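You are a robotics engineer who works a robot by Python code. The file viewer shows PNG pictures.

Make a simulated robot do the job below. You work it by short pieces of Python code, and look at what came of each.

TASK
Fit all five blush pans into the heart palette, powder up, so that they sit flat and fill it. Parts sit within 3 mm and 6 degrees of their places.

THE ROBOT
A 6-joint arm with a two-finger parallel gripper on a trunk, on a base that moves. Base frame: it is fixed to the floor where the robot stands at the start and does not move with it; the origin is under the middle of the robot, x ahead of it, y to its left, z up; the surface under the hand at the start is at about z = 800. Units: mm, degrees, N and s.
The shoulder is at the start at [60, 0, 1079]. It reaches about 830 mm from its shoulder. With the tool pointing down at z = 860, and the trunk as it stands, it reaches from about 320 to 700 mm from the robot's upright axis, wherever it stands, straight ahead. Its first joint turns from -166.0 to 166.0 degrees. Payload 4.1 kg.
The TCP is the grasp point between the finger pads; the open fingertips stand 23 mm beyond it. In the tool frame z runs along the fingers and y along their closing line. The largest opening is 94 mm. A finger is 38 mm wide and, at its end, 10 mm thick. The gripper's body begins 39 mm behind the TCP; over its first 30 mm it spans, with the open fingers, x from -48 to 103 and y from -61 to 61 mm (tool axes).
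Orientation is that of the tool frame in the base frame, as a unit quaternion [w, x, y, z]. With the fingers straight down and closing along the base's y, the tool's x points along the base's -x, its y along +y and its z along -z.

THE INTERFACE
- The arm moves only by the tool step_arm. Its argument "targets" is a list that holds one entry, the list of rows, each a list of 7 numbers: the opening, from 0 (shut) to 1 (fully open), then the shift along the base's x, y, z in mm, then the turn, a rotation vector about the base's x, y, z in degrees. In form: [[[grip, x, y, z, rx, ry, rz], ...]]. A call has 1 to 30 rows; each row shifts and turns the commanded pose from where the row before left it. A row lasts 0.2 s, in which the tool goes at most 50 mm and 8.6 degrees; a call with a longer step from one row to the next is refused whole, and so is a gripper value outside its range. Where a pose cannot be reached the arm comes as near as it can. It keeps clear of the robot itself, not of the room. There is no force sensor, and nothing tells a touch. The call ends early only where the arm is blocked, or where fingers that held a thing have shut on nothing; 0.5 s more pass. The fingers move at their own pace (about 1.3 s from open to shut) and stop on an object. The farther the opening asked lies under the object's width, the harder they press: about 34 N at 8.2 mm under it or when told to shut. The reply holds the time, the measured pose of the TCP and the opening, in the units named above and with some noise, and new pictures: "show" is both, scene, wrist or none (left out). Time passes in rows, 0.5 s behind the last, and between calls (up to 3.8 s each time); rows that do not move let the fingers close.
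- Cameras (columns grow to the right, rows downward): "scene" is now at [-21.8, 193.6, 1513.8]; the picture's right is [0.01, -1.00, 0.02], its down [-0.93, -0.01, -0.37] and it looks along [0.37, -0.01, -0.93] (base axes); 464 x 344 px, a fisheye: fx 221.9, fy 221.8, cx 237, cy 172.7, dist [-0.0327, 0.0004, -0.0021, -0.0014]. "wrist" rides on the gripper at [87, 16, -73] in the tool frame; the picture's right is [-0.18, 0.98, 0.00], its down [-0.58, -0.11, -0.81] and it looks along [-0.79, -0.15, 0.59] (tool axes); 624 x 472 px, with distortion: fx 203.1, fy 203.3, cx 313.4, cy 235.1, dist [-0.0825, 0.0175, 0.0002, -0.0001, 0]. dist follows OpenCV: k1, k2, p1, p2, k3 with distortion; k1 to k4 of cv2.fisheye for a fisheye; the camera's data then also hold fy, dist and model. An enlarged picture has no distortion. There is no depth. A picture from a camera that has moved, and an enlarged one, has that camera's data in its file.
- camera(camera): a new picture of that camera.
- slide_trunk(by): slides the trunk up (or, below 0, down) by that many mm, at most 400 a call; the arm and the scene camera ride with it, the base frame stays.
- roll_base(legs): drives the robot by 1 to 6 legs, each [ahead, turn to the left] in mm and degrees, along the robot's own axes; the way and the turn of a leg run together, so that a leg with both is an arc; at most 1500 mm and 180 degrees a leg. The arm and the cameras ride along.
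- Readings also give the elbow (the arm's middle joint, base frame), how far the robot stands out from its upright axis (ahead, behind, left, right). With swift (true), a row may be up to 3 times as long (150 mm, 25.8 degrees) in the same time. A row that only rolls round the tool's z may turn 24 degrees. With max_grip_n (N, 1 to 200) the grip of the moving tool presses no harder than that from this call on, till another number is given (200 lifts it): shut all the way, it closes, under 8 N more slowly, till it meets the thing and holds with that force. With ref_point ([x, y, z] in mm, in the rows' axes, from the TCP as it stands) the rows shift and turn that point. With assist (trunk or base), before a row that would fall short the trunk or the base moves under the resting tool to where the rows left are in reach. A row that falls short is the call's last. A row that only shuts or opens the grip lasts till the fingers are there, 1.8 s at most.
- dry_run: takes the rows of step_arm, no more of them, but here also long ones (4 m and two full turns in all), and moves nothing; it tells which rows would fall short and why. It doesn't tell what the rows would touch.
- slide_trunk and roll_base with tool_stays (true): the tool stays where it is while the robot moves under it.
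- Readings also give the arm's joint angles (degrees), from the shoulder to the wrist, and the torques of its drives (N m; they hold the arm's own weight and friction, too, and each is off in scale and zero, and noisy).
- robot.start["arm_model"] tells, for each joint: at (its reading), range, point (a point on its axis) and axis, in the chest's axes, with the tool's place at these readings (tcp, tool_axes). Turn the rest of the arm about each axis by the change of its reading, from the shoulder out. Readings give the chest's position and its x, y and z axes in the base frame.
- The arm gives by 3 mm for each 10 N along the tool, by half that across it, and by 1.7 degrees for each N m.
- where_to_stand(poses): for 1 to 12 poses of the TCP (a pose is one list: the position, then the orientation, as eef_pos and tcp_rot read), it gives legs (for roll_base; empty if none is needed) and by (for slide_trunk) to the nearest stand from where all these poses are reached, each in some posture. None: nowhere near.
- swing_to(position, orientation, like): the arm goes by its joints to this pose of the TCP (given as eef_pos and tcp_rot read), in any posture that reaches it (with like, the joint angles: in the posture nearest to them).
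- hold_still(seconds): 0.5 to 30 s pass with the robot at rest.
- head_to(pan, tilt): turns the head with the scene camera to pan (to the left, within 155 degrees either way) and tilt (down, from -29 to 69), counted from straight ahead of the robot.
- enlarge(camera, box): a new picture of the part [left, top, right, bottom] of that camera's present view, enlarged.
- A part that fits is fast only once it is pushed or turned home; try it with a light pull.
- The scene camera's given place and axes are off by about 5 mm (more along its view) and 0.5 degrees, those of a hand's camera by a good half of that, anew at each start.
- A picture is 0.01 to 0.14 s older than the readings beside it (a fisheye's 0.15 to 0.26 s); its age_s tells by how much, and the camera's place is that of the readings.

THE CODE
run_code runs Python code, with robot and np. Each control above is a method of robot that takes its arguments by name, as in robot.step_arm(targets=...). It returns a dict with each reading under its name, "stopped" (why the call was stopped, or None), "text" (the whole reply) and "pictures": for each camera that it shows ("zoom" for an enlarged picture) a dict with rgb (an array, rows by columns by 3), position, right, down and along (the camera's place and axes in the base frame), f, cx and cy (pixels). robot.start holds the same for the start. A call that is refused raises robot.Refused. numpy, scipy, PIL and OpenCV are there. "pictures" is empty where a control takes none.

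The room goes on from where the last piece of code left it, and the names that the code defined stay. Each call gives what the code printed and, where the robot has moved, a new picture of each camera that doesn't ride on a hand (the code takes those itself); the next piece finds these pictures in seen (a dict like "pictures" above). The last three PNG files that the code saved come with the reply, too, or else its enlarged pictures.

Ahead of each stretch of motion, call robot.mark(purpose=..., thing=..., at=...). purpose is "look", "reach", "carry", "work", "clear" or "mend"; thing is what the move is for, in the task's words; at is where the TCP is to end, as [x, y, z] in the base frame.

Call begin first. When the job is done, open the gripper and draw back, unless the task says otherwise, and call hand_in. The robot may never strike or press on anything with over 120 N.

Request:
begin()

```text
The code runs in /workdir/runs/start0.
clock: 0.0
eef_pos: [283.6, -294.0, 1125.7]
tcp_rot: [0.0, 0.0, 1.0, -0.001]
opening: 94.2
joint angles: [52.9, 6.6, 0.0, 106.1, 0.1, 68.5, -52.9]
joint torques: [0.29, -9.51, -0.28, -7.1, 0.07, 0.12, 0.07]
elbow: [102.8, -55.4, 1387.1]
trunk travel left (down, up): [-509.0, 81.0]
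robot x, y, heading: [1.7, -2.3, 0.0]
stands out: [335.0, 258.0, 305.0, 355.0]
chest position: [-13.7, 19.7, 1083.2]
chest axes: [[0.9999, 0.0002, 0.0126], [0.0, 0.9998, -0.0177], [-0.0126, 0.0177, 0.9998]]
head pan, tilt: [0.5, 68.8]
at 0 s; pictures: scene
```

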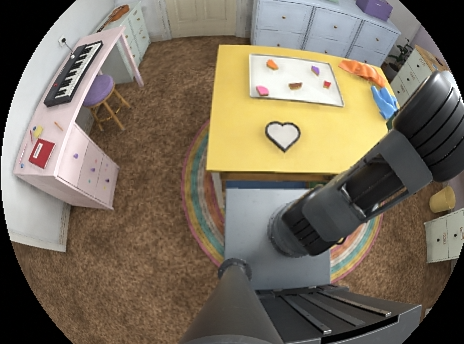

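```python
import numpy as np, cv2
from PIL import Image
print(robot.start.keys())
print(robot.start['text'])
print(robot.start['arm_model'])
p=robot.start['pictures']['scene']
print({k:v for k,v in p.items() if k!='rgb'})
z1=robot.enlarge(camera='scene',box=[240,45,352,115])['pictures']['zoom']
z2=robot.enlarge(camera='scene',box=[253,112,313,157])['pictures']['zoom']
print({k:v for k,v in z1.items() if k!='rgb'},z1['rgb'].shape)
w=robot.camera(camera='wrist')['pictures']['wrist']
print({k:v for k,v in w.items() if k!='rgb'})
Image.fromarray(z1['rgb']).save('z1.png');Image.fromarray(z2['rgb']).save('z2.png');Image.fromarray(w['rgb']).save('w.png')
```

```text
dict_keys(['stopped', 'text', 'clock', 'eef_pos', 'tcp_rot', 'opening', 'joint angles', 'joint torques', 'elbow', 'trunk travel left (down, up)', 'robot x, y, heading', 'stands out', 'chest position', 'chest axes', 'head pan, tilt', 'pictures', 'arm_model'])
clock: 0.0
eef_pos: [283.6, -294.0, 1125.7]
tcp_rot: [0.0, 0.0, 1.0, -0.001]
opening: 94.2
joint angles: [52.9, 6.6, 0.0, 106.1, 0.1, 68.5, -52.9]
joint torques: [0.29, -9.51, -0.28, -7.1, 0.07, 0.12, 0.07]
elbow: [102.8, -55.4, 1387.1]
trunk travel left (down, up): [-509.0, 81.0]
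robot x, y, heading: [1.7, -2.3, 0.0]
stands out: [335.0, 258.0, 305.0, 355.0]
chest position: [-13.7, 19.7, 1083.2]
chest axes: [[0.9999, 0.0002, 0.0126], [0.0, 0.9998, -0.0177], [-0.0126, 0.0177, 0.9998]]
head pan, tilt: [0.5, 68.8]
{'at': [52.89, 6.64, 0.0, 106.06, 0.06, 68.45, -52.91], 'range': [[-164.0, 164.0], [-84.0, 118.0], [0.0, 0.0], [2.0, 147.0], [-164.0, 164.0], [-115.0, 115.0], [-172.0, 172.0]], 'point': [[71.5, -16.1, -166.7], [73.5, -19.0, -5.9], [81.2, -29.3, 86.9], [120.8, -81.9, 298.4], [189.1, -172.2, 287.7], [315.4, -339.1, 194.8], [313.8, -336.7, 124.8]], 'axis': [[-0.0126, 0.0177, -0.9998], [0.7976, 0.6032, 0.0006], [0.0, 0.0, 0.0], [0.7976, 0.6032, 0.0006], [0.5515, -0.7288, -0.4058], [0.7978, 0.6029, 0.0016], [-0.024, 0.0343, -0.9991]], 'slides': [False, False, False, False, False, False, False], 'tcp': [311.2, -333.0, 17.9], 'tool_axes': [[-0.9997, -0.0003, 0.024], [0.0005, 0.9994, 0.0343], [-0.024, 0.0343, -0.9991]]}
{'position': array([ -21.8,  193.6, 1513.8]), 'right': array([ 0.008 , -0.9998,  0.0178]), 'down': array([-0.9274, -0.0141, -0.3738]), 'along': array([ 0.374 , -0.0135, -0.9273]), 'f': 221.9, 'cx': 237.0, 'cy': 172.7, 'fy': 221.8, 'dist': array([-0.0327,  0.0004, -0.0021, -0.0014]), 'model': 'fisheye', 'age_s': 0.19}
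{'position': array([ -21.8,  193.6, 1513.8]), 'right': array([ 0.008 , -0.9998,  0.0178]), 'down': array([-0.9274, -0.0141, -0.3738]), 'along': array([ 0.374 , -0.0135, -0.9273]), 'f': 699.8, 'cx': -10.1, 'cy': 588.4, 'age_s': 0.19} (464, 464, 3)
{'position': array([ 196.4, -278.5, 1198.3]), 'right': array([ 1.848e-01,  9.827e-01, -5.000e-04]), 'down': array([ 0.5811, -0.1089,  0.8065]), 'along': array([ 0.7925, -0.1494, -0.5912]), 'f': 203.1, 'cx': 313.4, 'cy': 235.1, 'fy': 203.3, 'dist': array([-0.0825,  0.0175,  0.0002, -0.0001,  0.    ]), 'model': 'radial', 'age_s': 0.044}
at 0 s; pictures: z1.png, z2.png, w.png
```

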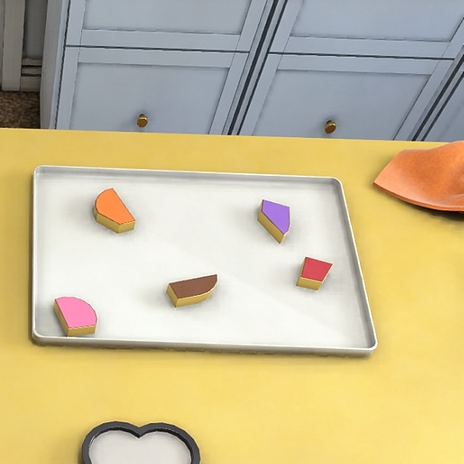

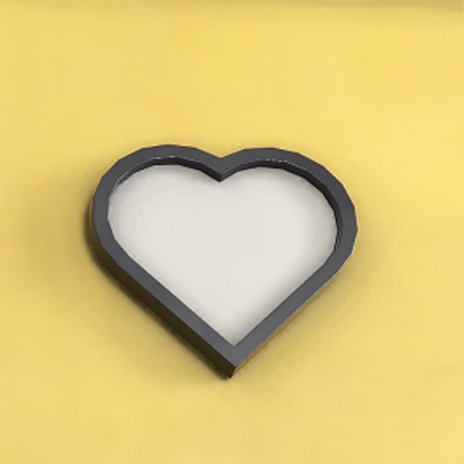

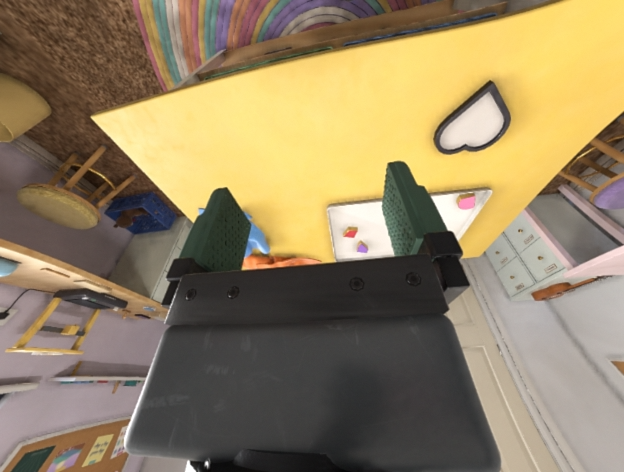

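```python
def ray(p,uv):
    uv=np.atleast_2d(np.array(uv,float))
    f=p['f'];fy=p.get('fy',f)
    K=np.array([[f,0,p['cx']],[0,fy,p['cy']],[0,0,1]])
    m=p.get('model')
    if m=='fisheye': n=cv2.fisheye.undistortPoints(uv[:,None,:],K,np.array(p['dist'],float))[:,0]
    elif m is not None: n=cv2.undistortPointsIter(uv[:,None,:],K,np.array(p['dist'],float),None,None,(3,100,1e-9))[:,0]
    else: n=(uv-[p['cx'],p['cy']])/[f,fy]
    return n[:,0:1]*p['right']+n[:,1:2]*p['down']+p['along']
def onz(p,uv,z):
    d=ray(p,uv);t=(z-p['position'][2])/d[:,2]
    return p['position']+d*t[:,None]
def proj(p,X):
    X=np.atleast_2d(np.array(X,float))-p['position']
    R=np.array([p['right'],p['down'],p['along']])
    c=X@np.linalg.inv(R)
    f=p['f'];fy=p.get('fy',f)
    x=c[:,0]/c[:,2];y=c[:,1]/c[:,2];m=p.get('model')
    if m=='fisheye':
        r=np.hypot(x,y)+1e-12;t=np.arctan(r);k=p['dist'];s=t*(1+k[0]*t**2+k[1]*t**4+k[2]*t**6+k[3]*t**8)/r;x=x*s;y=y*s
    elif m is not None:
        k=p['dist'];r2=x*x+y*y;s=1+k[0]*r2+k[1]*r2**2+k[4]*r2**3
        x,y=x*s+2*k[2]*x*y+k[3]*(r2+2*x*x),y*s+k[2]*(r2+2*y*y)+2*k[3]*x*y
    return np.stack([x*f+p['cx'],y*fy+p['cy']],1)
def ortho(p,c,z,half,res):
    # picture up = +x, picture left = +y
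    n=int(2*half/res);a=(np.arange(n)-(n-1)/2)*res
    U,V=np.meshgrid(a,a)
    X=np.stack([c[0]-V.ravel(),c[1]-U.ravel(),np.full(n*n,z)],1)
    uv=proj(p,X).astype(np.float32)
    return cv2.remap(np.ascontiguousarray(p['rgb']),uv[:,0].reshape(n,n),uv[:,1].reshape(n,n),cv2.INTER_CUBIC)
def zoomavg(cam,box,n=4):
    ps=[robot.enlarge(camera=cam,box=box)['pictures']['zoom'] for i in range(n)]
    q=dict(ps[0]);q['rgb']=np.mean([a['rgb'] for a in ps],0).round().astype(np.uint8)
    for k in ['position','right','down','along']: q[k]=np.mean([a[k] for a in ps],0)
    return q
cen={'orange':(272,65),'purple':(315.5,71),'red':(327,85),'brown':(295.5,86),'pink':(262.5,91)}
Z={}
for k,(u,v) in cen.items():
    Z[k]=zoomavg('scene',[int(u)-16,int(v)-16,int(u)+16,int(v)+16],3)
    print(k,onz(p,[u,v],815),Z[k]['f'])
Z['heart']=zoomavg('scene',[260,112,306,158],3)
print(onz(p,[283,135],805))
ks=list(Z)
Image.fromarray(np.vstack([np.hstack([Z[k]['rgb'] for k in ks[:3]]),np.hstack([Z[k]['rgb'] for k in ks[3:]])])).save('a.png')
```

```text
orange [[823.55979824  18.91629157 815.        ]] 1730.9
purple [[ 812.74688813 -203.47098523  815.        ]] 1730.9
red [[ 718.08055314 -242.54820674  815.        ]] 1730.9
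brown [[685.15033062 -76.6301796  815.        ]] 1730.9
pink [[638.61675402  77.38133277 815.        ]] 1730.9
[[422.20938818   8.65728006 805.        ]]
at 0 s; pictures: a.png
```

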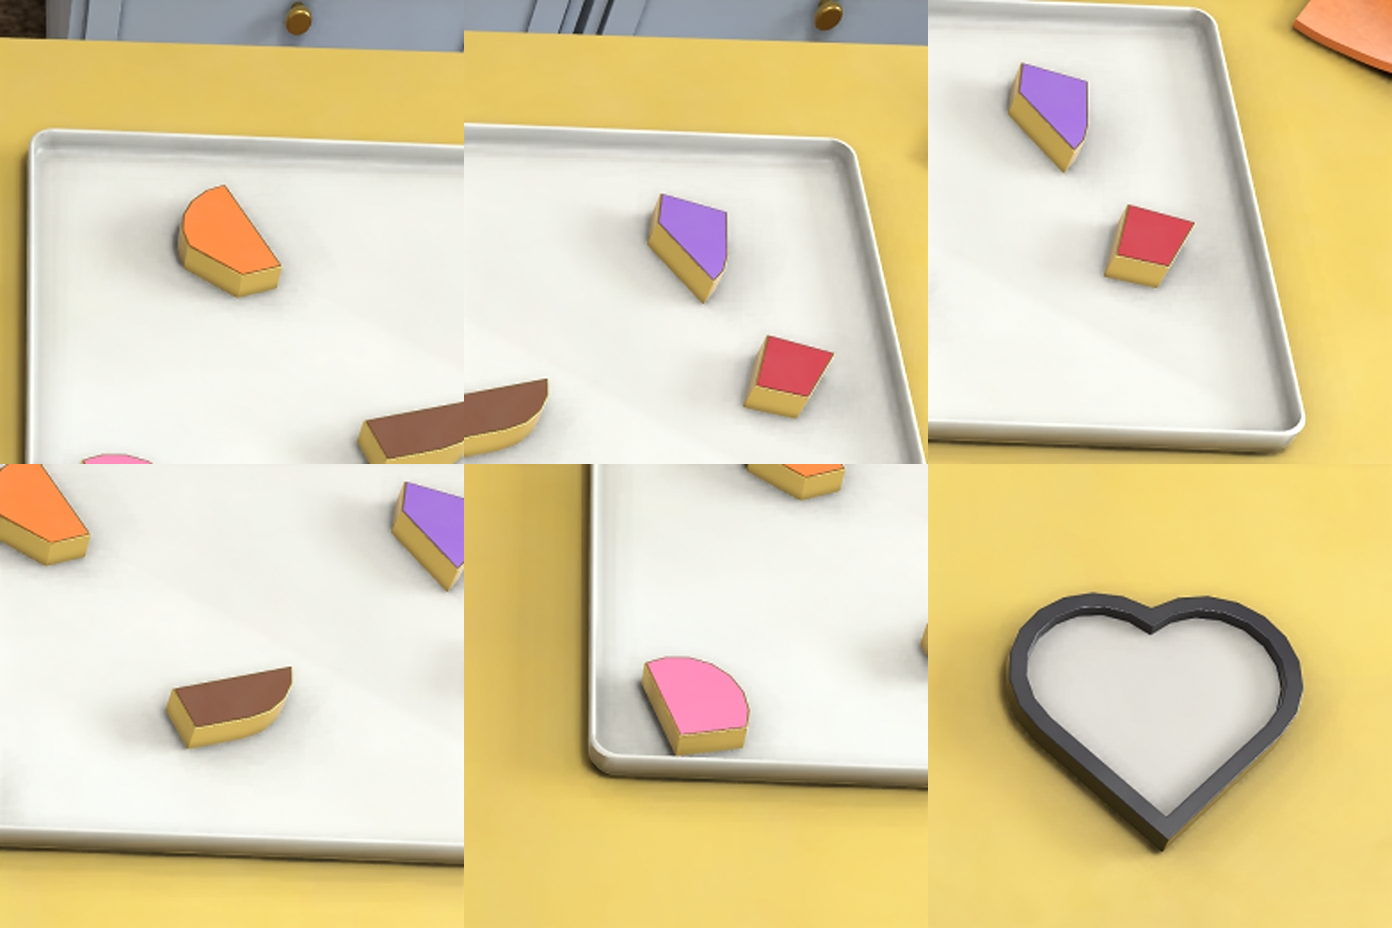

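```python
W0={}
W0['heart']=zoomavg('wrist',[425,72,520,167],3)
W0['rp']=zoomavg('wrist',[320,195,390,265],3)
W0['pink']=zoomavg('wrist',[435,170,500,235],3)
Image.fromarray(np.hstack([W0[k]['rgb'] for k in W0])).save('a.png')
ims=[ortho(Z[k],onz(p,cen[k],825)[0],825,70,0.3) for k in cen]+[ortho(Z['heart'],[420,10],815,70,0.3)]
Image.fromarray(np.vstack([np.hstack(ims[:3]),np.hstack(ims[3:])])).save('b.png')
Image.fromarray(cv2.resize(Z['heart']['rgb'],None,fx=2.5,fy=2.5,interpolation=cv2.INTER_CUBIC)).save('c.png')
for k in W0: print({a:b for a,b in W0[k].items() if a!='rgb'})
```

```text
{'position': array([ 196.4, -278.5, 1198.3]), 'right': array([ 1.848e-01,  9.827e-01, -5.000e-04]), 'down': array([ 0.5811, -0.1089,  0.8065]), 'along': array([ 0.7925, -0.1494, -0.5912]), 'f': 869.9, 'cx': -425.0, 'cy': 772.7, 'age_s': 0.044}
{'position': array([ 196.4, -278.5, 1198.3]), 'right': array([ 1.848e-01,  9.827e-01, -5.000e-04]), 'down': array([ 0.5811, -0.1089,  0.8065]), 'along': array([ 0.7925, -0.1494, -0.5912]), 'f': 1350.1, 'cx': 31.3, 'cy': 270.1, 'age_s': 0.044}
{'position': array([ 196.4, -278.5, 1198.3]), 'right': array([ 1.848e-01,  9.827e-01, -5.000e-04]), 'down': array([ 0.5811, -0.1089,  0.8065]), 'along': array([ 0.7925, -0.1494, -0.5912]), 'f': 1369.0, 'cx': -786.3, 'cy': 471.7, 'age_s': 0.044}
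at 0 s; pictures: a.png, b.png, c.png
```

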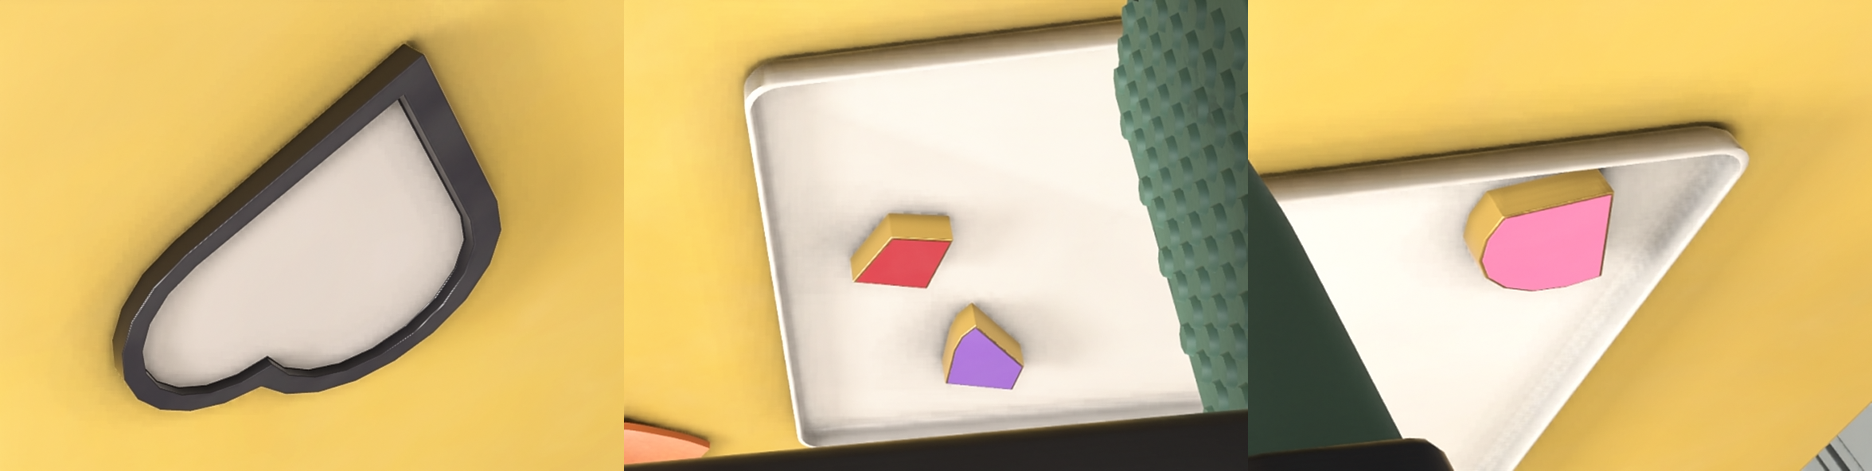

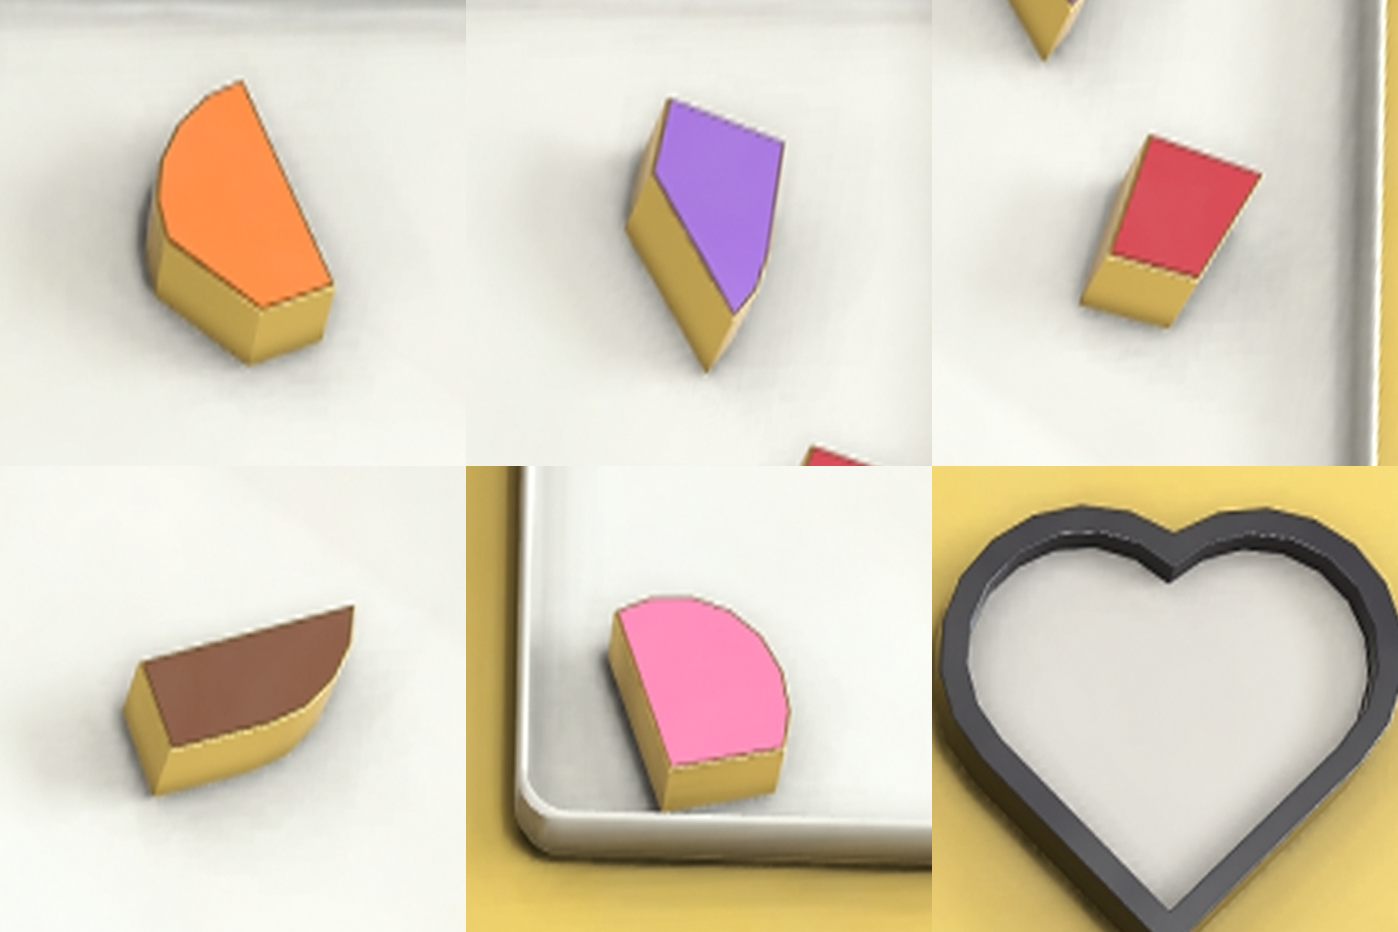

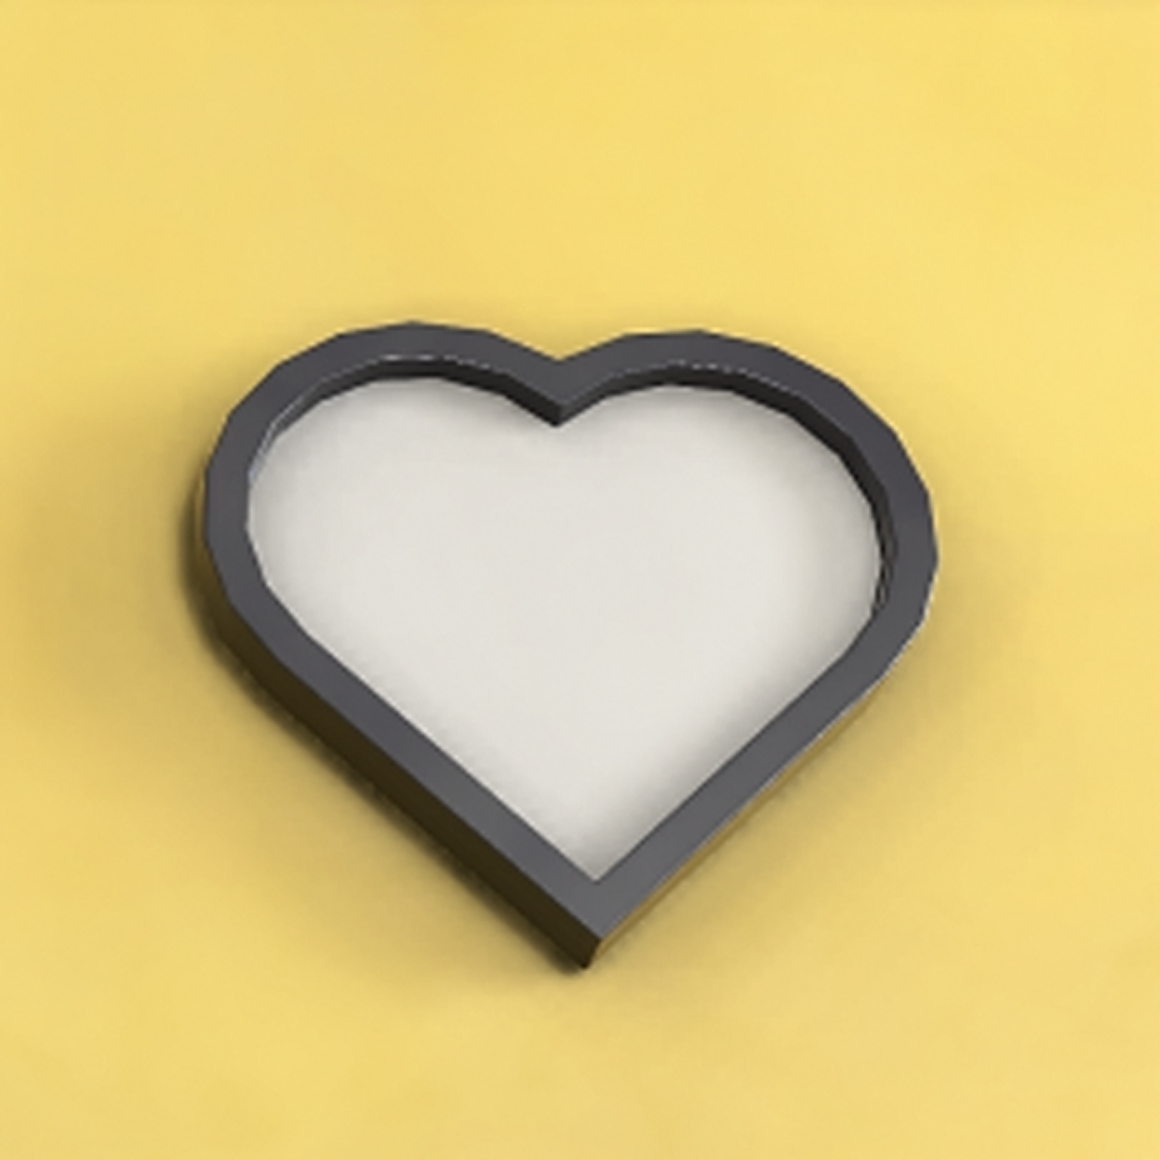

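```python
def tri(obs):
    A=np.zeros((3,3));b=np.zeros(3);L=[]
    for q,uv in obs:
        d=ray(q,uv)[0];d/=np.linalg.norm(d);M=np.eye(3)-np.outer(d,d);A+=M;b+=M@q['position'];L.append((M,q['position']))
    X=np.linalg.solve(A,b)
    return X.round(1),[round(np.linalg.norm(M@(X-o)),1) for M,o in L]
s=lambda u,v:((u+.5)/2.5-.5,(v+.5)/2.5-.5)
for n,a,b in [('tip top',(601,937),(423,56)),('tip bot',(586,968),(407,43)),('in tip',(596,883),(403,96)),('notch floor',(556,427),(267,356)),('notch top',(561,405),(280,368)),('notch out',(559,360),(262,386))]:
    print(n,tri([(Z['heart'],s(*a)),(W0['heart'],b)]))
for a,b in [((1129-928,205),(927-624,288)),((1194-928,223),(853-624,282)),((1169-928,266),(892-624,238)),((1116-928,254),(951-624,240)),((1105-928,276),(948-624,216)),((1157-928,288),(890-624,213))]:
    print('red',tri([(Z['red'],a),(W0['rp'],b)]))
for a,b in [((681-464,735-464),(1613-1248,193)),((746-464,727-464),(1504-1248,217)),((645-464,663-464),(1602-1248,275))]:
    print('pink',tri([(Z['pink'],a),(W0['pink'],b)]))
for k in cen:
    im=Z[k]['rgb'];print(k,im[235,232],cv2.cvtColor(im,cv2.COLOR_RGB2HSV)[235,232])
```

```text
tip top (array([352.1,   5. , 801.8]), [np.float64(0.2), np.float64(0.2)])
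tip bot (array([351.4,   5.2, 790.3]), [np.float64(0.0), np.float64(0.0)])
in tip (array([364.1,   4.9, 801.2]), [np.float64(0.5), np.float64(0.5)])
notch floor (array([468.5,   3.5, 795.2]), [np.float64(0.3), np.float64(0.3)])
notch top (array([468. ,   4.7, 805.2]), [np.float64(1.3), np.float64(1.3)])
notch out (array([480.1,   3.4, 801.3]), [np.float64(0.4), np.float64(0.4)])
red (array([ 761.6, -246.3,  804.4]), [np.float64(1.8), np.float64(1.8)])
red (array([ 752.4, -282.3,  801.9]), [np.float64(2.1), np.float64(2.1)])
red (array([ 718.8, -261.7,  803.2]), [np.float64(1.6), np.float64(1.6)])
red (array([ 726.8, -234. ,  802.7]), [np.float64(1.3), np.float64(1.3)])
red (array([ 725.3, -233.6,  788.9]), [np.float64(1.5), np.float64(1.5)])
red (array([ 717.1, -261.1,  789.2]), [np.float64(1.6), np.float64(1.6)])
pink (array([626.1,  84. , 806.2]), [np.float64(0.5), np.float64(0.5)])
pink (array([633.3,  49.6, 805. ]), [np.float64(0.4), np.float64(0.4)])
pink (array([674.7, 101.4, 805.6]), [np.float64(0.4), np.float64(0.4)])
orange [255 145  77] [ 11 178 255]
purple [172 125 225] [134 113 225]
red [216  82  92] [178 158 216]
brown [143  99  78] [ 10 116 143]
pink [255 144 187] [168 111 255]
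at 0 s; pictures: none, as the robot has not moved
```

```python
import matplotlib
```

```text
Traceback (most recent call last):
  File "code5", line 2, in <module>
    import matplotlib
ModuleNotFoundError: No module named 'matplotlib'
at 0 s; pictures: none, as the robot has not moved
```

```python
def o2w(c,half,res,uv):
    n=int(2*half/res);uv=np.array(uv,float)
    return np.stack([c[0]-(uv[:,1]-(n-1)/2)*res,c[1]-(uv[:,0]-(n-1)/2)*res],1)
def w2o(c,half,res,xy):
    n=int(2*half/res);xy=np.array(xy,float)
    return np.stack([(c[1]-xy[:,1])/res+(n-1)/2,(c[0]-xy[:,0])/res+(n-1)/2],1)
def outline(q,c,z,half=60,res=0.15,th=16):
    im=ortho(q,c,z,half,res);lab=cv2.cvtColor(im,cv2.COLOR_RGB2LAB).astype(float);n=len(im)
    ref=np.median(lab[n//2-15:n//2+15,n//2-15:n//2+15].reshape(-1,3),0)
    d=np.linalg.norm((lab-ref)*[0.4,1,1],axis=2)
    m=cv2.morphologyEx((d<th).astype(np.uint8),cv2.MORPH_OPEN,np.ones((3,3)))
    _,l=cv2.connectedComponents(m);m=(l==l[n//2,n//2]).astype(np.uint8)
    cs,_=cv2.findContours(m,cv2.RETR_EXTERNAL,cv2.CHAIN_APPROX_NONE)
    return o2w(c,half,res,max(cs,key=len)[:,0])
OL={}
for k in cen:
    c=onz(p,cen[k],806)[0]
    o=outline(Z[k],c,806,th=22);OL[k]=o
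    a=cv2.approxPolyDP(o.astype(np.float32),0.7,True)[:,0]
    e=np.roll(a,-1,0)-a
    print(k,'area',cv2.contourArea(o.astype(np.float32)))
    for v,ee in zip(a,e): print('   ',v.round(1),round(np.linalg.norm(ee),1),round(np.degrees(np.arctan2(ee[1],ee[0])),1))
hp=[(596,883),(305,630),(265,583),(246,527),(249,470),(275,419),(320,378),(378,357),(442,355),(505,372),(561,405),(612,375),(674,363),(740,367),(803,392),(855,436),(889,490),(897,548),(884,604),(850,650)]
H=onz(Z['heart'],[s(*a) for a in hp],802)[:,:2]
print(H.round(1),cv2.contourArea(H.astype(np.float32)))
print(np.linalg.norm(np.roll(H,-1,0)-H,axis=1).round(1))
```

```text
orange area 2086.6725615790774
    [880.1  15.2] 9.3 113.7
    [876.4  23.8] 13.0 134.5
    [867.2  33.1] 11.3 154.8
    [857.   37.9] 12.7 173.9
    [844.4  39.2] 12.0 -164.1
    [832.9  35.9] 34.6 -127.4
    [811.9   8.5] 1.8 -94.8
    [811.7   6.7] 19.5 -70.7
    [818.2 -11.8] 2.4 -29.7
    [820.3 -13. ] 64.8 24.2
    [879.4  13.6] 1.8 65.6
purple area 1453.0499748256989
    [ 863.6 -200.9] 22.2 166.3
    [ 842.  -195.6] 48.5 -149.9
    [ 800.  -219.9] 7.8 -39.5
    [ 806.  -224.9] 11.6 -19.6
    [ 817.  -228.8] 34.2 -8.1
    [ 850.9 -233.6] 35.1 68.7
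red area 1132.0986231961288
    [ 756.6 -244.5] 36.7 160.7
    [ 722.  -232.3] 26.4 -105.9
    [ 714.8 -257.7] 36.0 -31.9
    [ 745.4 -276.7] 34.2 70.8
brown area 1615.893878173898
    [ 722.5 -117.2] 67.0 104.7
    [705.6 -52.4] 3.0 -177.1
    [702.6 -52.6] 24.1 -160.3
    [679.9 -60.7] 4.2 -92.0
    [679.8 -64.9] 26.9 -75.1
    [686.7 -90.8] 12.2 -65.3
    [ 691.8 -101.9] 11.3 -45.5
    [ 699.7 -110. ] 13.0 -27.5
    [ 711.3 -116. ] 11.3 -6.1
pink area 1846.4397071452113
    [673.9  99.8] 49.4 -161.4
    [627.1  84.1] 33.6 -80.2
    [632.8  50.9] 10.1 -12.0
    [642.7  48.8] 12.5 9.7
    [655.   50.9] 15.1 32.4
    [667.7  59. ] 11.0 52.2
    [674.5  67.7] 10.9 71.6
    [677.9  78.1] 12.6 90.7
    [677.8  90.7] 9.9 113.1
[[363.1   5.1]
 [416.7  56.8]
 [427.   64. ]
 [439.4  67.1]
 [452.4  65.9]
 [464.2  60.3]
 [473.9  51. ]
 [479.   39.3]
 [479.7  26.7]
 [476.   14.5]
 [468.6   4. ]
 [475.7  -6.5]
 [478.8 -19. ]
 [478.1 -31.9]
 [472.5 -43.8]
 [462.5 -53.1]
 [450.3 -58.5]
 [437.2 -58.8]
 [424.6 -55. ]
 [414.2 -47.4]] 9794.162874238435
[74.4 12.5 12.9 13.  13.1 13.4 12.8 12.7 12.7 12.9 12.8 12.8 13.  13.1
 13.6 13.4 13.1 13.2 12.8 73.3]
at 0 s; pictures: none, as the robot has not moved
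```

```python
print('table',onz(p,[(207,170),(335,174),(219,45),(280,172)],790).round())
zb=zoomavg('scene',[195,150,345,300],2)
zb2=zoomavg('scene',[200,155,280,215],2)
f1=zoomavg('wrist',[160,175,280,295],2);f2=zoomavg('wrist',[360,150,480,270],2);f3=zoomavg('wrist',[150,0,520,130],2)
Image.fromarray(np.hstack([zb['rgb'],zb2['rgb']])).save('a.png')
Image.fromarray(np.hstack([f1['rgb'],f2['rgb'],f3['rgb']])).save('b.png')
from scipy.spatial.transform import Rotation as Ro
R0=np.diag([-1.,1,-1])
def Rz(a): return Ro.from_euler('z',a,degrees=True).as_matrix()
def quat(R): q=Ro.from_matrix(R).as_quat();return [q[3],q[0],q[1],q[2]]
def q2R(q): return Ro.from_quat([q[1],q[2],q[3],q[0]]).as_matrix()
def pose(x,y,z,a): return [float(v) for v in [x,y,z]+quat(Rz(a)@R0)]
for L in ([pose(845,12,822,0)],[pose(840,-216,822,0)],[pose(738,-255,822,0)],[pose(700,-80,822,0)],[pose(845,12,822,0),pose(840,-216,822,0),pose(390,5,825,0),pose(450,30,825,0)]):
    print(robot.where_to_stand(poses=L)['text'])
```

```text
table [[ 279.  290.  790.]
 [ 270. -191.  790.]
 [1024.  288.  790.]
 [ 275.   29.  790.]]
legs: None
by: None
legs: None
by: None
legs: None
by: None
legs: None
by: None
legs: None
by: None
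at 0 s; pictures: scene, a.png, b.png
```

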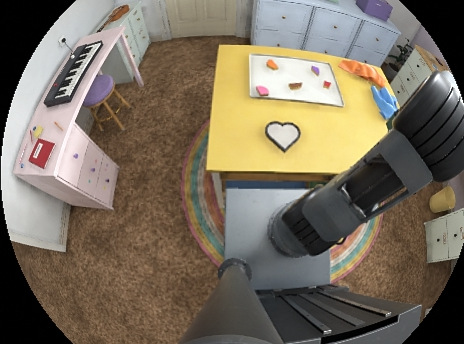

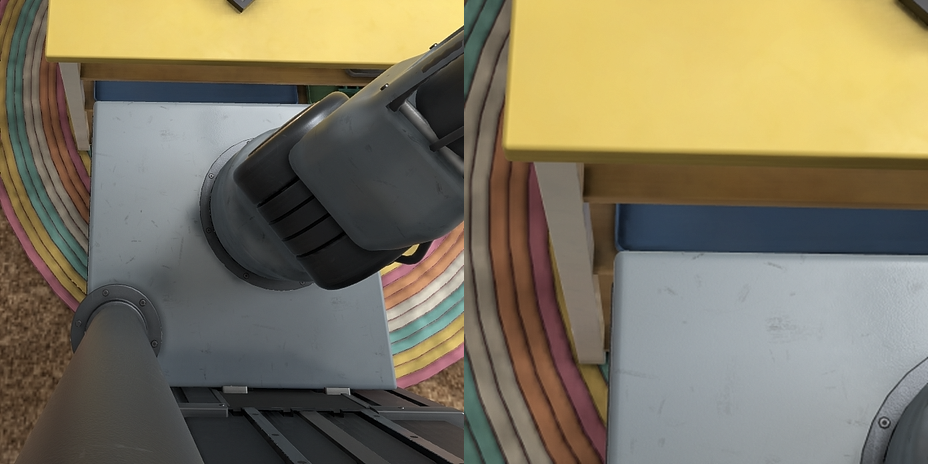

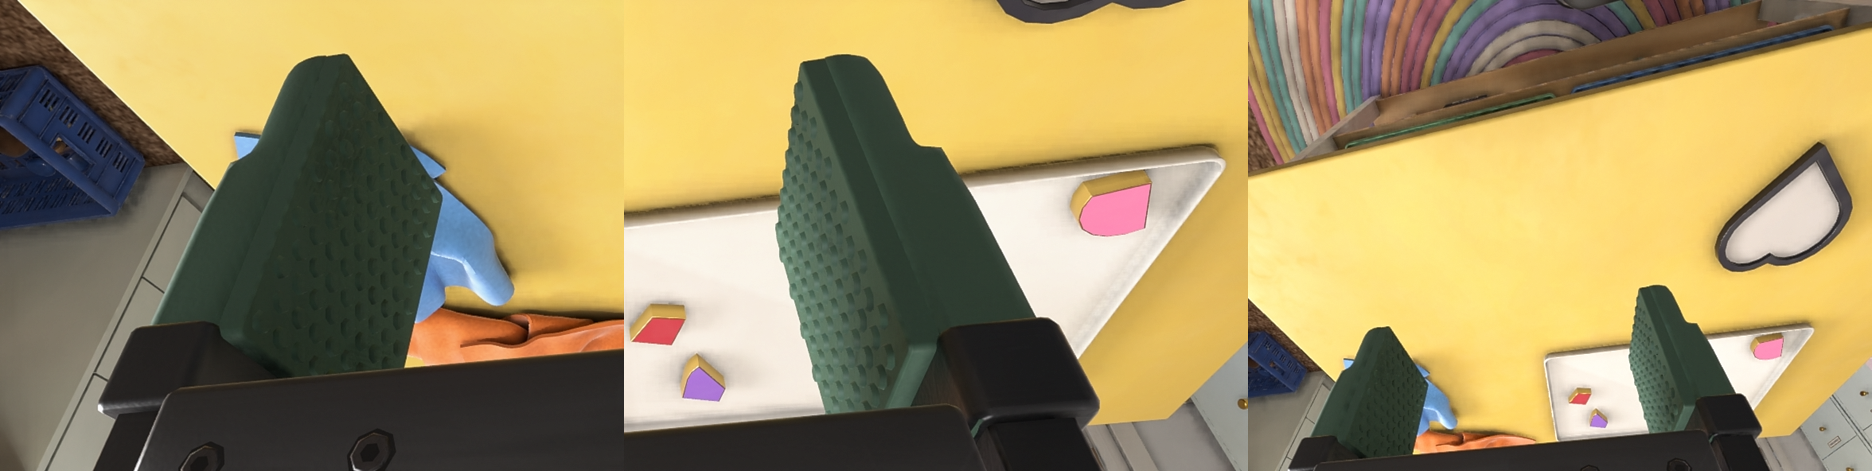

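```python
print(pose(420,0,830,0))
for L in ([pose(420,0,830,0)],[pose(650,75,822,0)],[pose(680,-80,822,0)],[pose(700,-80,860,0)]):
    print(L,robot.where_to_stand(poses=L)['text'])
P0=np.array(robot.start['eef_pos'])
for T in [(420,0,830),(655,75,822),(700,-80,822),(738,-255,822),(845,12,822)]:
    print(T,robot.dry_run(targets=[[[1,*map(float,np.array(T)-P0),0,0,0]]])['text'])
```

```text
[420.0, 0.0, 830.0, 0.0, 0.0, 1.0, 0.0]
[[420.0, 0.0, 830.0, 0.0, 0.0, 1.0, 0.0]] legs: []
by: 0.0
[[650.0, 75.0, 822.0, 0.0, 0.0, 1.0, 0.0]] legs: []
by: 0.0
[[680.0, -80.0, 822.0, 0.0, 0.0, 1.0, 0.0]] legs: [[0.0, -90.0], [75.0, 0.0], [0.0, 90.0]]
by: -100.0
[[700.0, -80.0, 860.0, 0.0, 0.0, 1.0, 0.0]] legs: None
by: None
(420, 0, 830) every row is in reach
(655, 75, 822) every row is in reach
(700, -80, 822) every row is in reach
(738, -255, 822) would fall short: row 1 (row 1: the arm is stretched; short by 99.0 mm and 0.0 degrees; no clear posture reaches the last pose from here; it does with the base 200.0 mm ahead and 0.0 to the left; with assist the robot looks for a place from which the rows are in reach)
(845, 12, 822) would fall short: row 1 (row 1: the arm is stretched; short by 173.0 mm and 0.0 degrees; no clear posture reaches the last pose from here; it does with the base 200.0 mm ahead and 0.0 to the left; with assist the robot looks for a place from which the rows are in reach)
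at 0 s; pictures: scene
```

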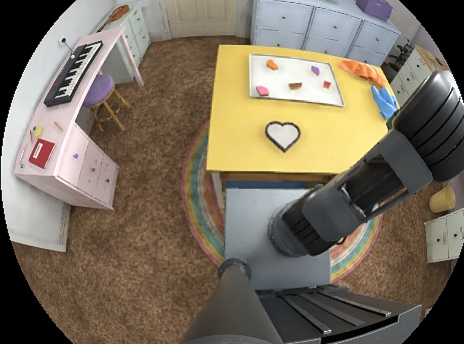

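```python
for z in (700,750,800,850,900):
    print(z,'flange L/B',onz(zb,[(201,210),(280,291)],z)[:,:2].round().tolist(),'plat',onz(zb,[(96,101),(300,103),(396,388),(381,275)],z)[:,:2].round().tolist())
print('table right corner',onz(w,[(92,117)],790).round())
f3=zoomavg('wrist',[150,0,330,135],2);f4=zoomavg('wrist',[280,0,400,90],2);f5=zoomavg('wrist',[400,0,520,90],2)
def br(im,g=0.6): return (255*(im/255.)**g).astype(np.uint8)
Image.fromarray(br(np.hstack([f3['rgb'],f4['rgb'],f5['rgb']]))).save('a.png')
zc=zoomavg('scene',[170,160,260,250],2);zd=zoomavg('scene',[170,230,284,344],2);ze=zoomavg('scene',[290,200,430,340],2)
Image.fromarray(br(np.hstack([zc['rgb'],zd['rgb'],ze['rgb']]))).save('b.png')
Image.fromarray(cv2.resize(br(p['rgb'],.8),None,fx=3,fy=3,interpolation=cv2.INTER_CUBIC)).save('c.png')
```

```text
700 flange L/B [[76.0, 64.0], [-32.0, -40.0]] plat [[239.0, 221.0], [240.0, -99.0], [-147.0, -180.0], [-10.0, -184.0]]
750 flange L/B [[70.0, 72.0], [-31.0, -26.0]] plat [[223.0, 219.0], [224.0, -81.0], [-140.0, -157.0], [-11.0, -161.0]]
800 flange L/B [[64.0, 80.0], [-31.0, -11.0]] plat [[207.0, 217.0], [208.0, -63.0], [-132.0, -134.0], [-12.0, -138.0]]
850 flange L/B [[58.0, 88.0], [-30.0, 3.0]] plat [[191.0, 216.0], [192.0, -45.0], [-124.0, -111.0], [-12.0, -114.0]]
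900 flange L/B [[52.0, 96.0], [-29.0, 17.0]] plat [[175.0, 214.0], [176.0, -27.0], [-117.0, -88.0], [-13.0, -91.0]]
table right corner [[ 269. -743.  790.]]
at 0 s; pictures: a.png, b.png, c.png
```

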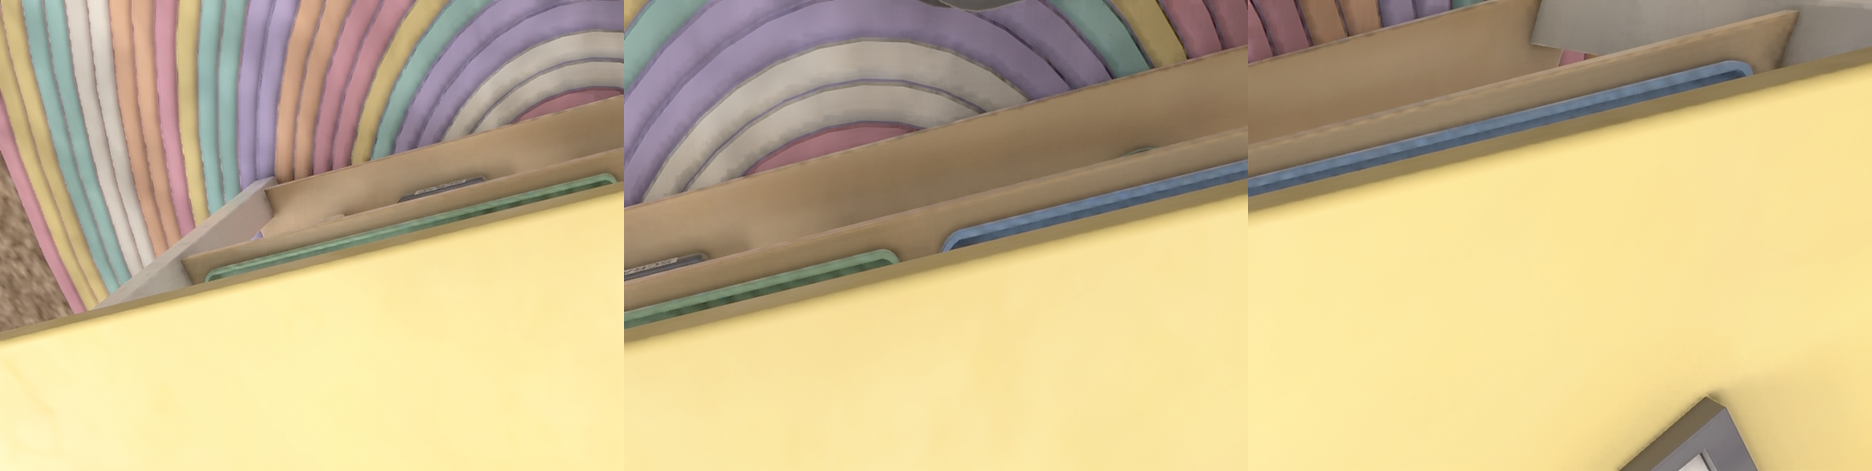

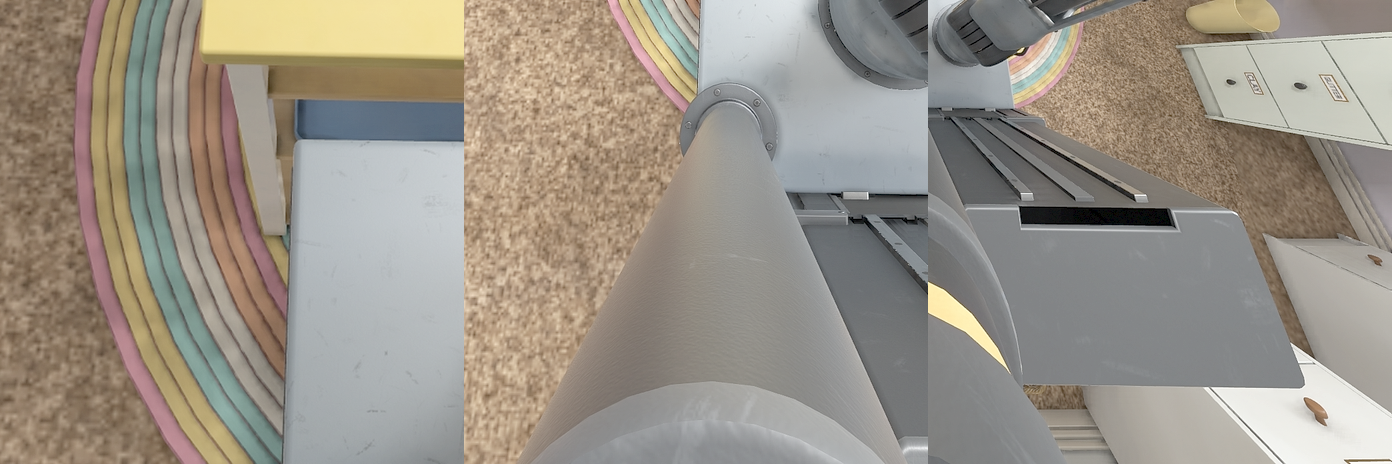

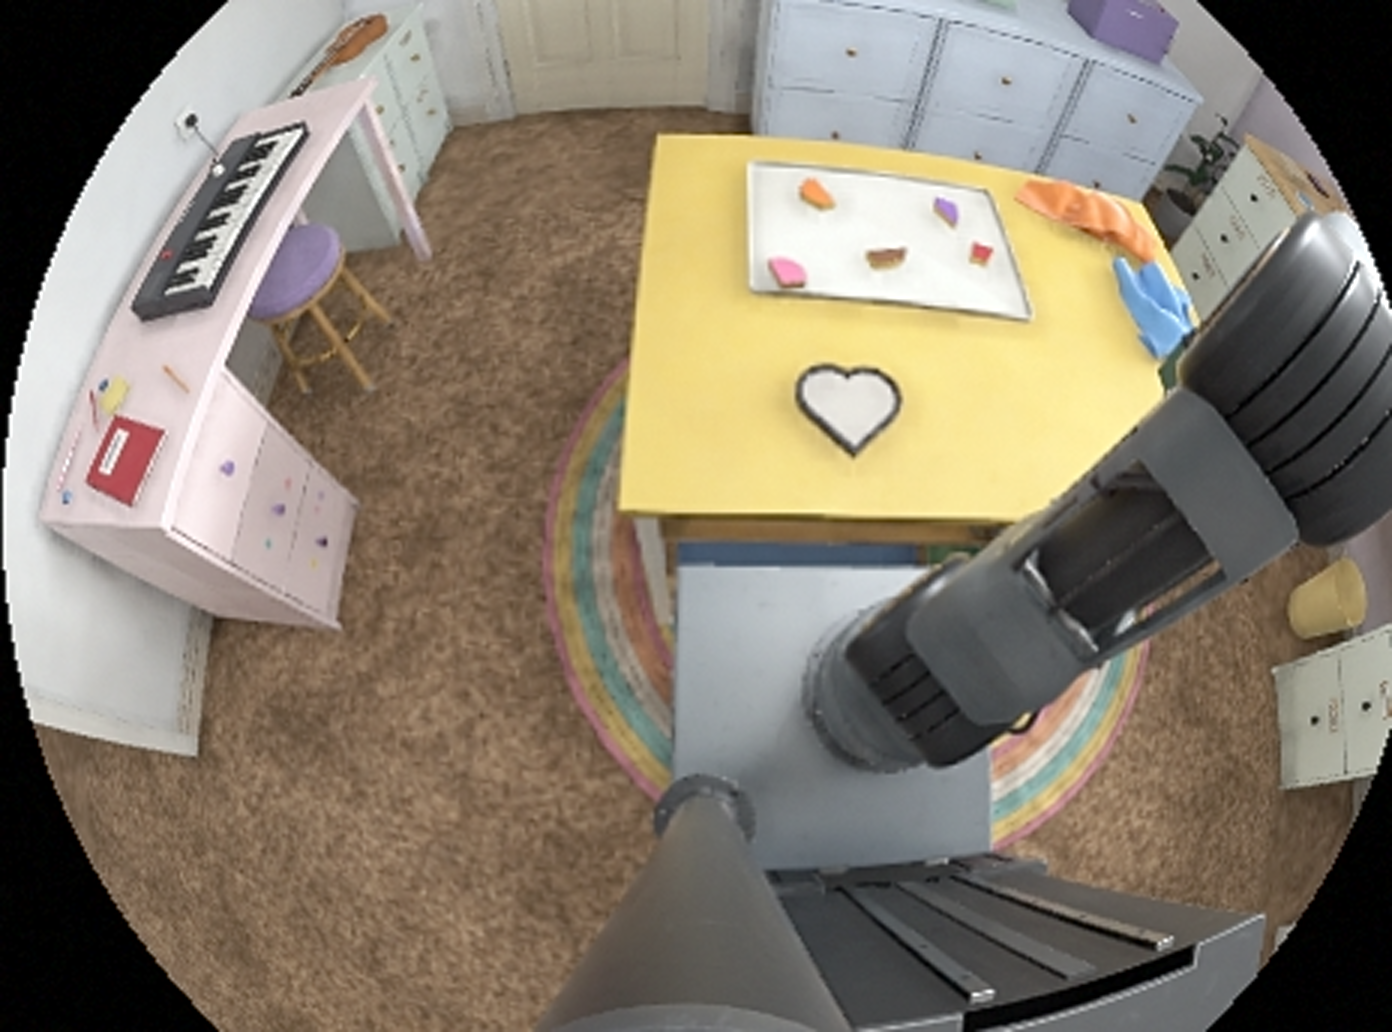

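```python
print('leg foot',onz(zc,[(263,235),(287,235)],5).round())
for z in (560,600,640):
    print(z,'plat',onz(zb,[(96,101),(300,103),(396,388),(381,275),(89,280)],z)[:,:2].round().tolist())
for z in (100,150,200,400,500,550,600,650,700):
    print(z,'low shelf',onz(f4,[(300,130)],z)[0,:2].round(),'up shelf',onz(f4,[(300,195)],z)[0,:2].round(),'grey',onz(f4,[(370,9)],z)[0,:2].round(),'apron',onz(zc,[(400,100)],z)[0,:2].round())
zf=zoomavg('scene',[365,95,425,155],2)
im=zf['rgb'].copy()
for x in(-19,19):
  for y in(47,57):
    for z in (23,-10):
        u=proj(zf,P0+R0@[x,y,z])[0];cv2.circle(im,tuple(int(v) for v in u),2,(255,0,0),-1)
Image.fromarray(cv2.resize(br(im),None,fx=2,fy=2)).save('a.png')
def short(T,rv=(0,0,0)):
    return robot.dry_run(targets=[[[1,*map(float,np.array(T)-P0),*map(float,rv)]]])['text']
for T in [(700,0,822),(710,0,822),(720,0,822),(720,0,900),(720,0,1000)]: print(T,short(T)[:120])
for T in [(820,0,822),(830,0,822),(850,0,822),(850,0,950)]: print(T,short(T,(0,-45,0))[:220])
```

```text
leg foot [[318. 291.   5.]
 [318. 257.   5.]]
560 plat [[284.0, 226.0], [285.0, -149.0], [-169.0, -244.0], [-8.0, -249.0], [-20.0, 229.0]]
600 plat [[271.0, 224.0], [273.0, -135.0], [-163.0, -226.0], [-9.0, -230.0], [-20.0, 228.0]]
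640 plat [[258.0, 223.0], [260.0, -120.0], [-157.0, -208.0], [-9.0, -212.0], [-20.0, 226.0]]
100 low shelf [ 314. -203.] up shelf [ 351. -206.] grey [ 262. -145.] apron [492.  98.]
150 low shelf [ 308. -207.] up shelf [ 344. -209.] grey [ 259. -151.] apron [474. 102.]
200 low shelf [ 303. -210.] up shelf [ 337. -213.] grey [ 256. -157.] apron [456. 105.]
400 low shelf [ 282. -224.] up shelf [ 309. -226.] grey [ 244. -182.] apron [383. 119.]
500 low shelf [ 271. -231.] up shelf [ 295. -232.] grey [ 238. -194.] apron [347. 125.]
550 low shelf [ 266. -234.] up shelf [ 288. -236.] grey [ 235. -200.] apron [329. 129.]
600 low shelf [ 260. -237.] up shelf [ 281. -239.] grey [ 232. -206.] apron [311. 132.]
650 low shelf [ 255. -241.] up shelf [ 274. -242.] grey [ 229. -212.] apron [292. 135.]
700 low shelf [ 250. -244.] up shelf [ 267. -246.] grey [ 226. -218.] apron [274. 139.]
(700, 0, 822) every row is in reach
(710, 0, 822) would fall short: row 1 (row 1: the arm is stretched; short by 5.0 mm and 0.0 degrees; the last pose is in reach with th
(720, 0, 822) would fall short: row 1 (row 1: the arm is stretched; short by 18.0 mm and 0.0 degrees; no clear posture reaches the las
(720, 0, 900) would fall short: row 1 (row 1: the arm is stretched; short by 11.0 mm and 0.0 degrees; no clear posture reaches the las
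(720, 0, 1000) would fall short: row 1 (row 1: the arm is stretched; short by 20.0 mm and 0.0 degrees; no clear posture reaches the las
(820, 0, 822) every row is in reach
(830, 0, 822) would fall short: row 1 (row 1: the arm is stretched; short by 10.0 mm and 1.0 degrees; the last pose is in reach with the trunk moved by -50.0 mm; with assist the robot looks for a place from which the rows are in reach
(850, 0, 822) would fall short: row 1 (row 1: the arm is stretched; short by 36.0 mm and 2.0 degrees; no clear posture reaches the last pose from here; it does with the base 100.0 mm ahead and 0.0 to the left; with assist the robot lo
(850, 0, 950) would fall short: row 1 (row 1: the arm is stretched; short by 20.0 mm and 1.0 degrees; no clear posture reaches the last pose from here; it does with the base 100.0 mm ahead and 0.0 to the left; with assist the robot lo
at 0 s; pictures: scene, a.png
```

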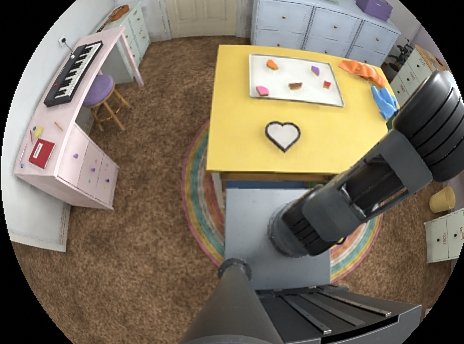

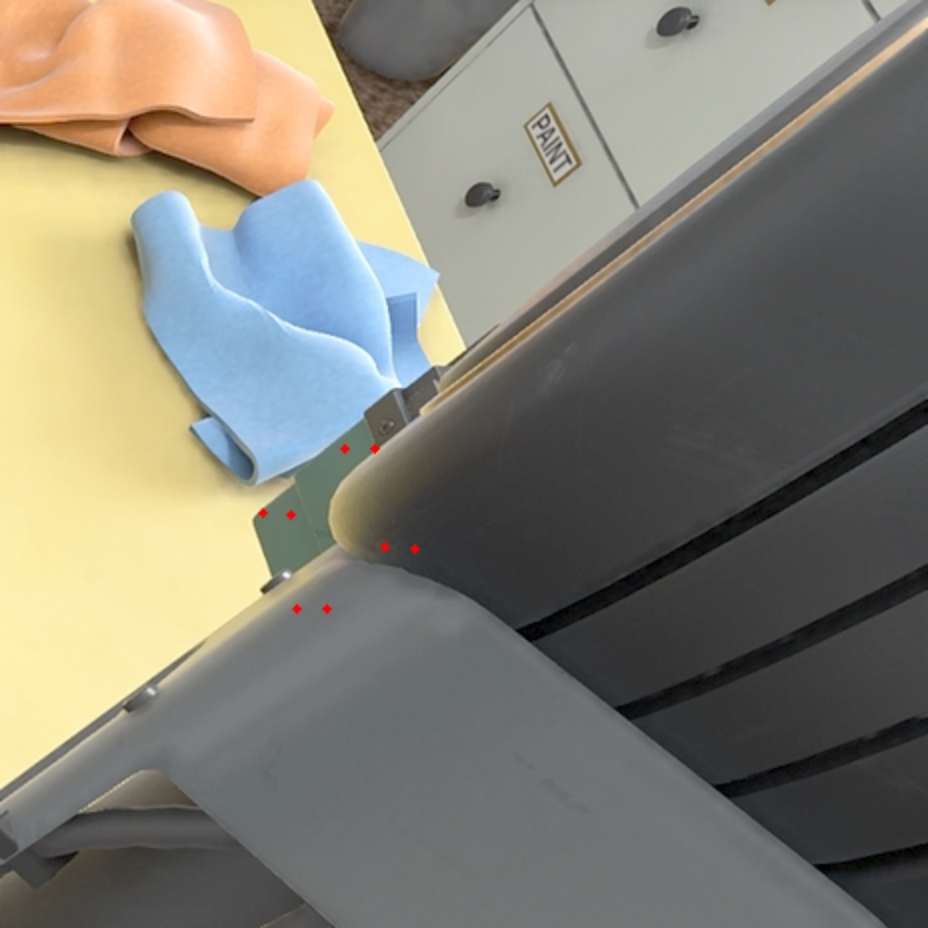

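```python
f6=zoomavg('wrist',[280,0,520,30],2)
Image.fromarray(cv2.resize(br(f6['rgb']),None,fx=2,fy=2,interpolation=cv2.INTER_CUBIC)).save('a.png')
print({a:b for a,b in f6.items() if a!='rgb'})
for x in (690,700,710,720,740):
    print(x,robot.where_to_stand(poses=[pose(x,0,822,0)])['text'].replace('\n',' '))
```

```text
{'position': array([ 196.4, -278.5, 1198.3]), 'right': array([ 1.848e-01,  9.827e-01, -5.000e-04]), 'down': array([ 0.5811, -0.1089,  0.8065]), 'along': array([ 0.7925, -0.1494, -0.5912]), 'f': 477.1, 'cx': 85.9, 'cy': 618.2, 'age_s': 0.044}
690 legs: None by: None
700 legs: None by: None
710 legs: None by: None
720 legs: None by: None
740 legs: None by: None
at 0 s; pictures: scene, a.png
```

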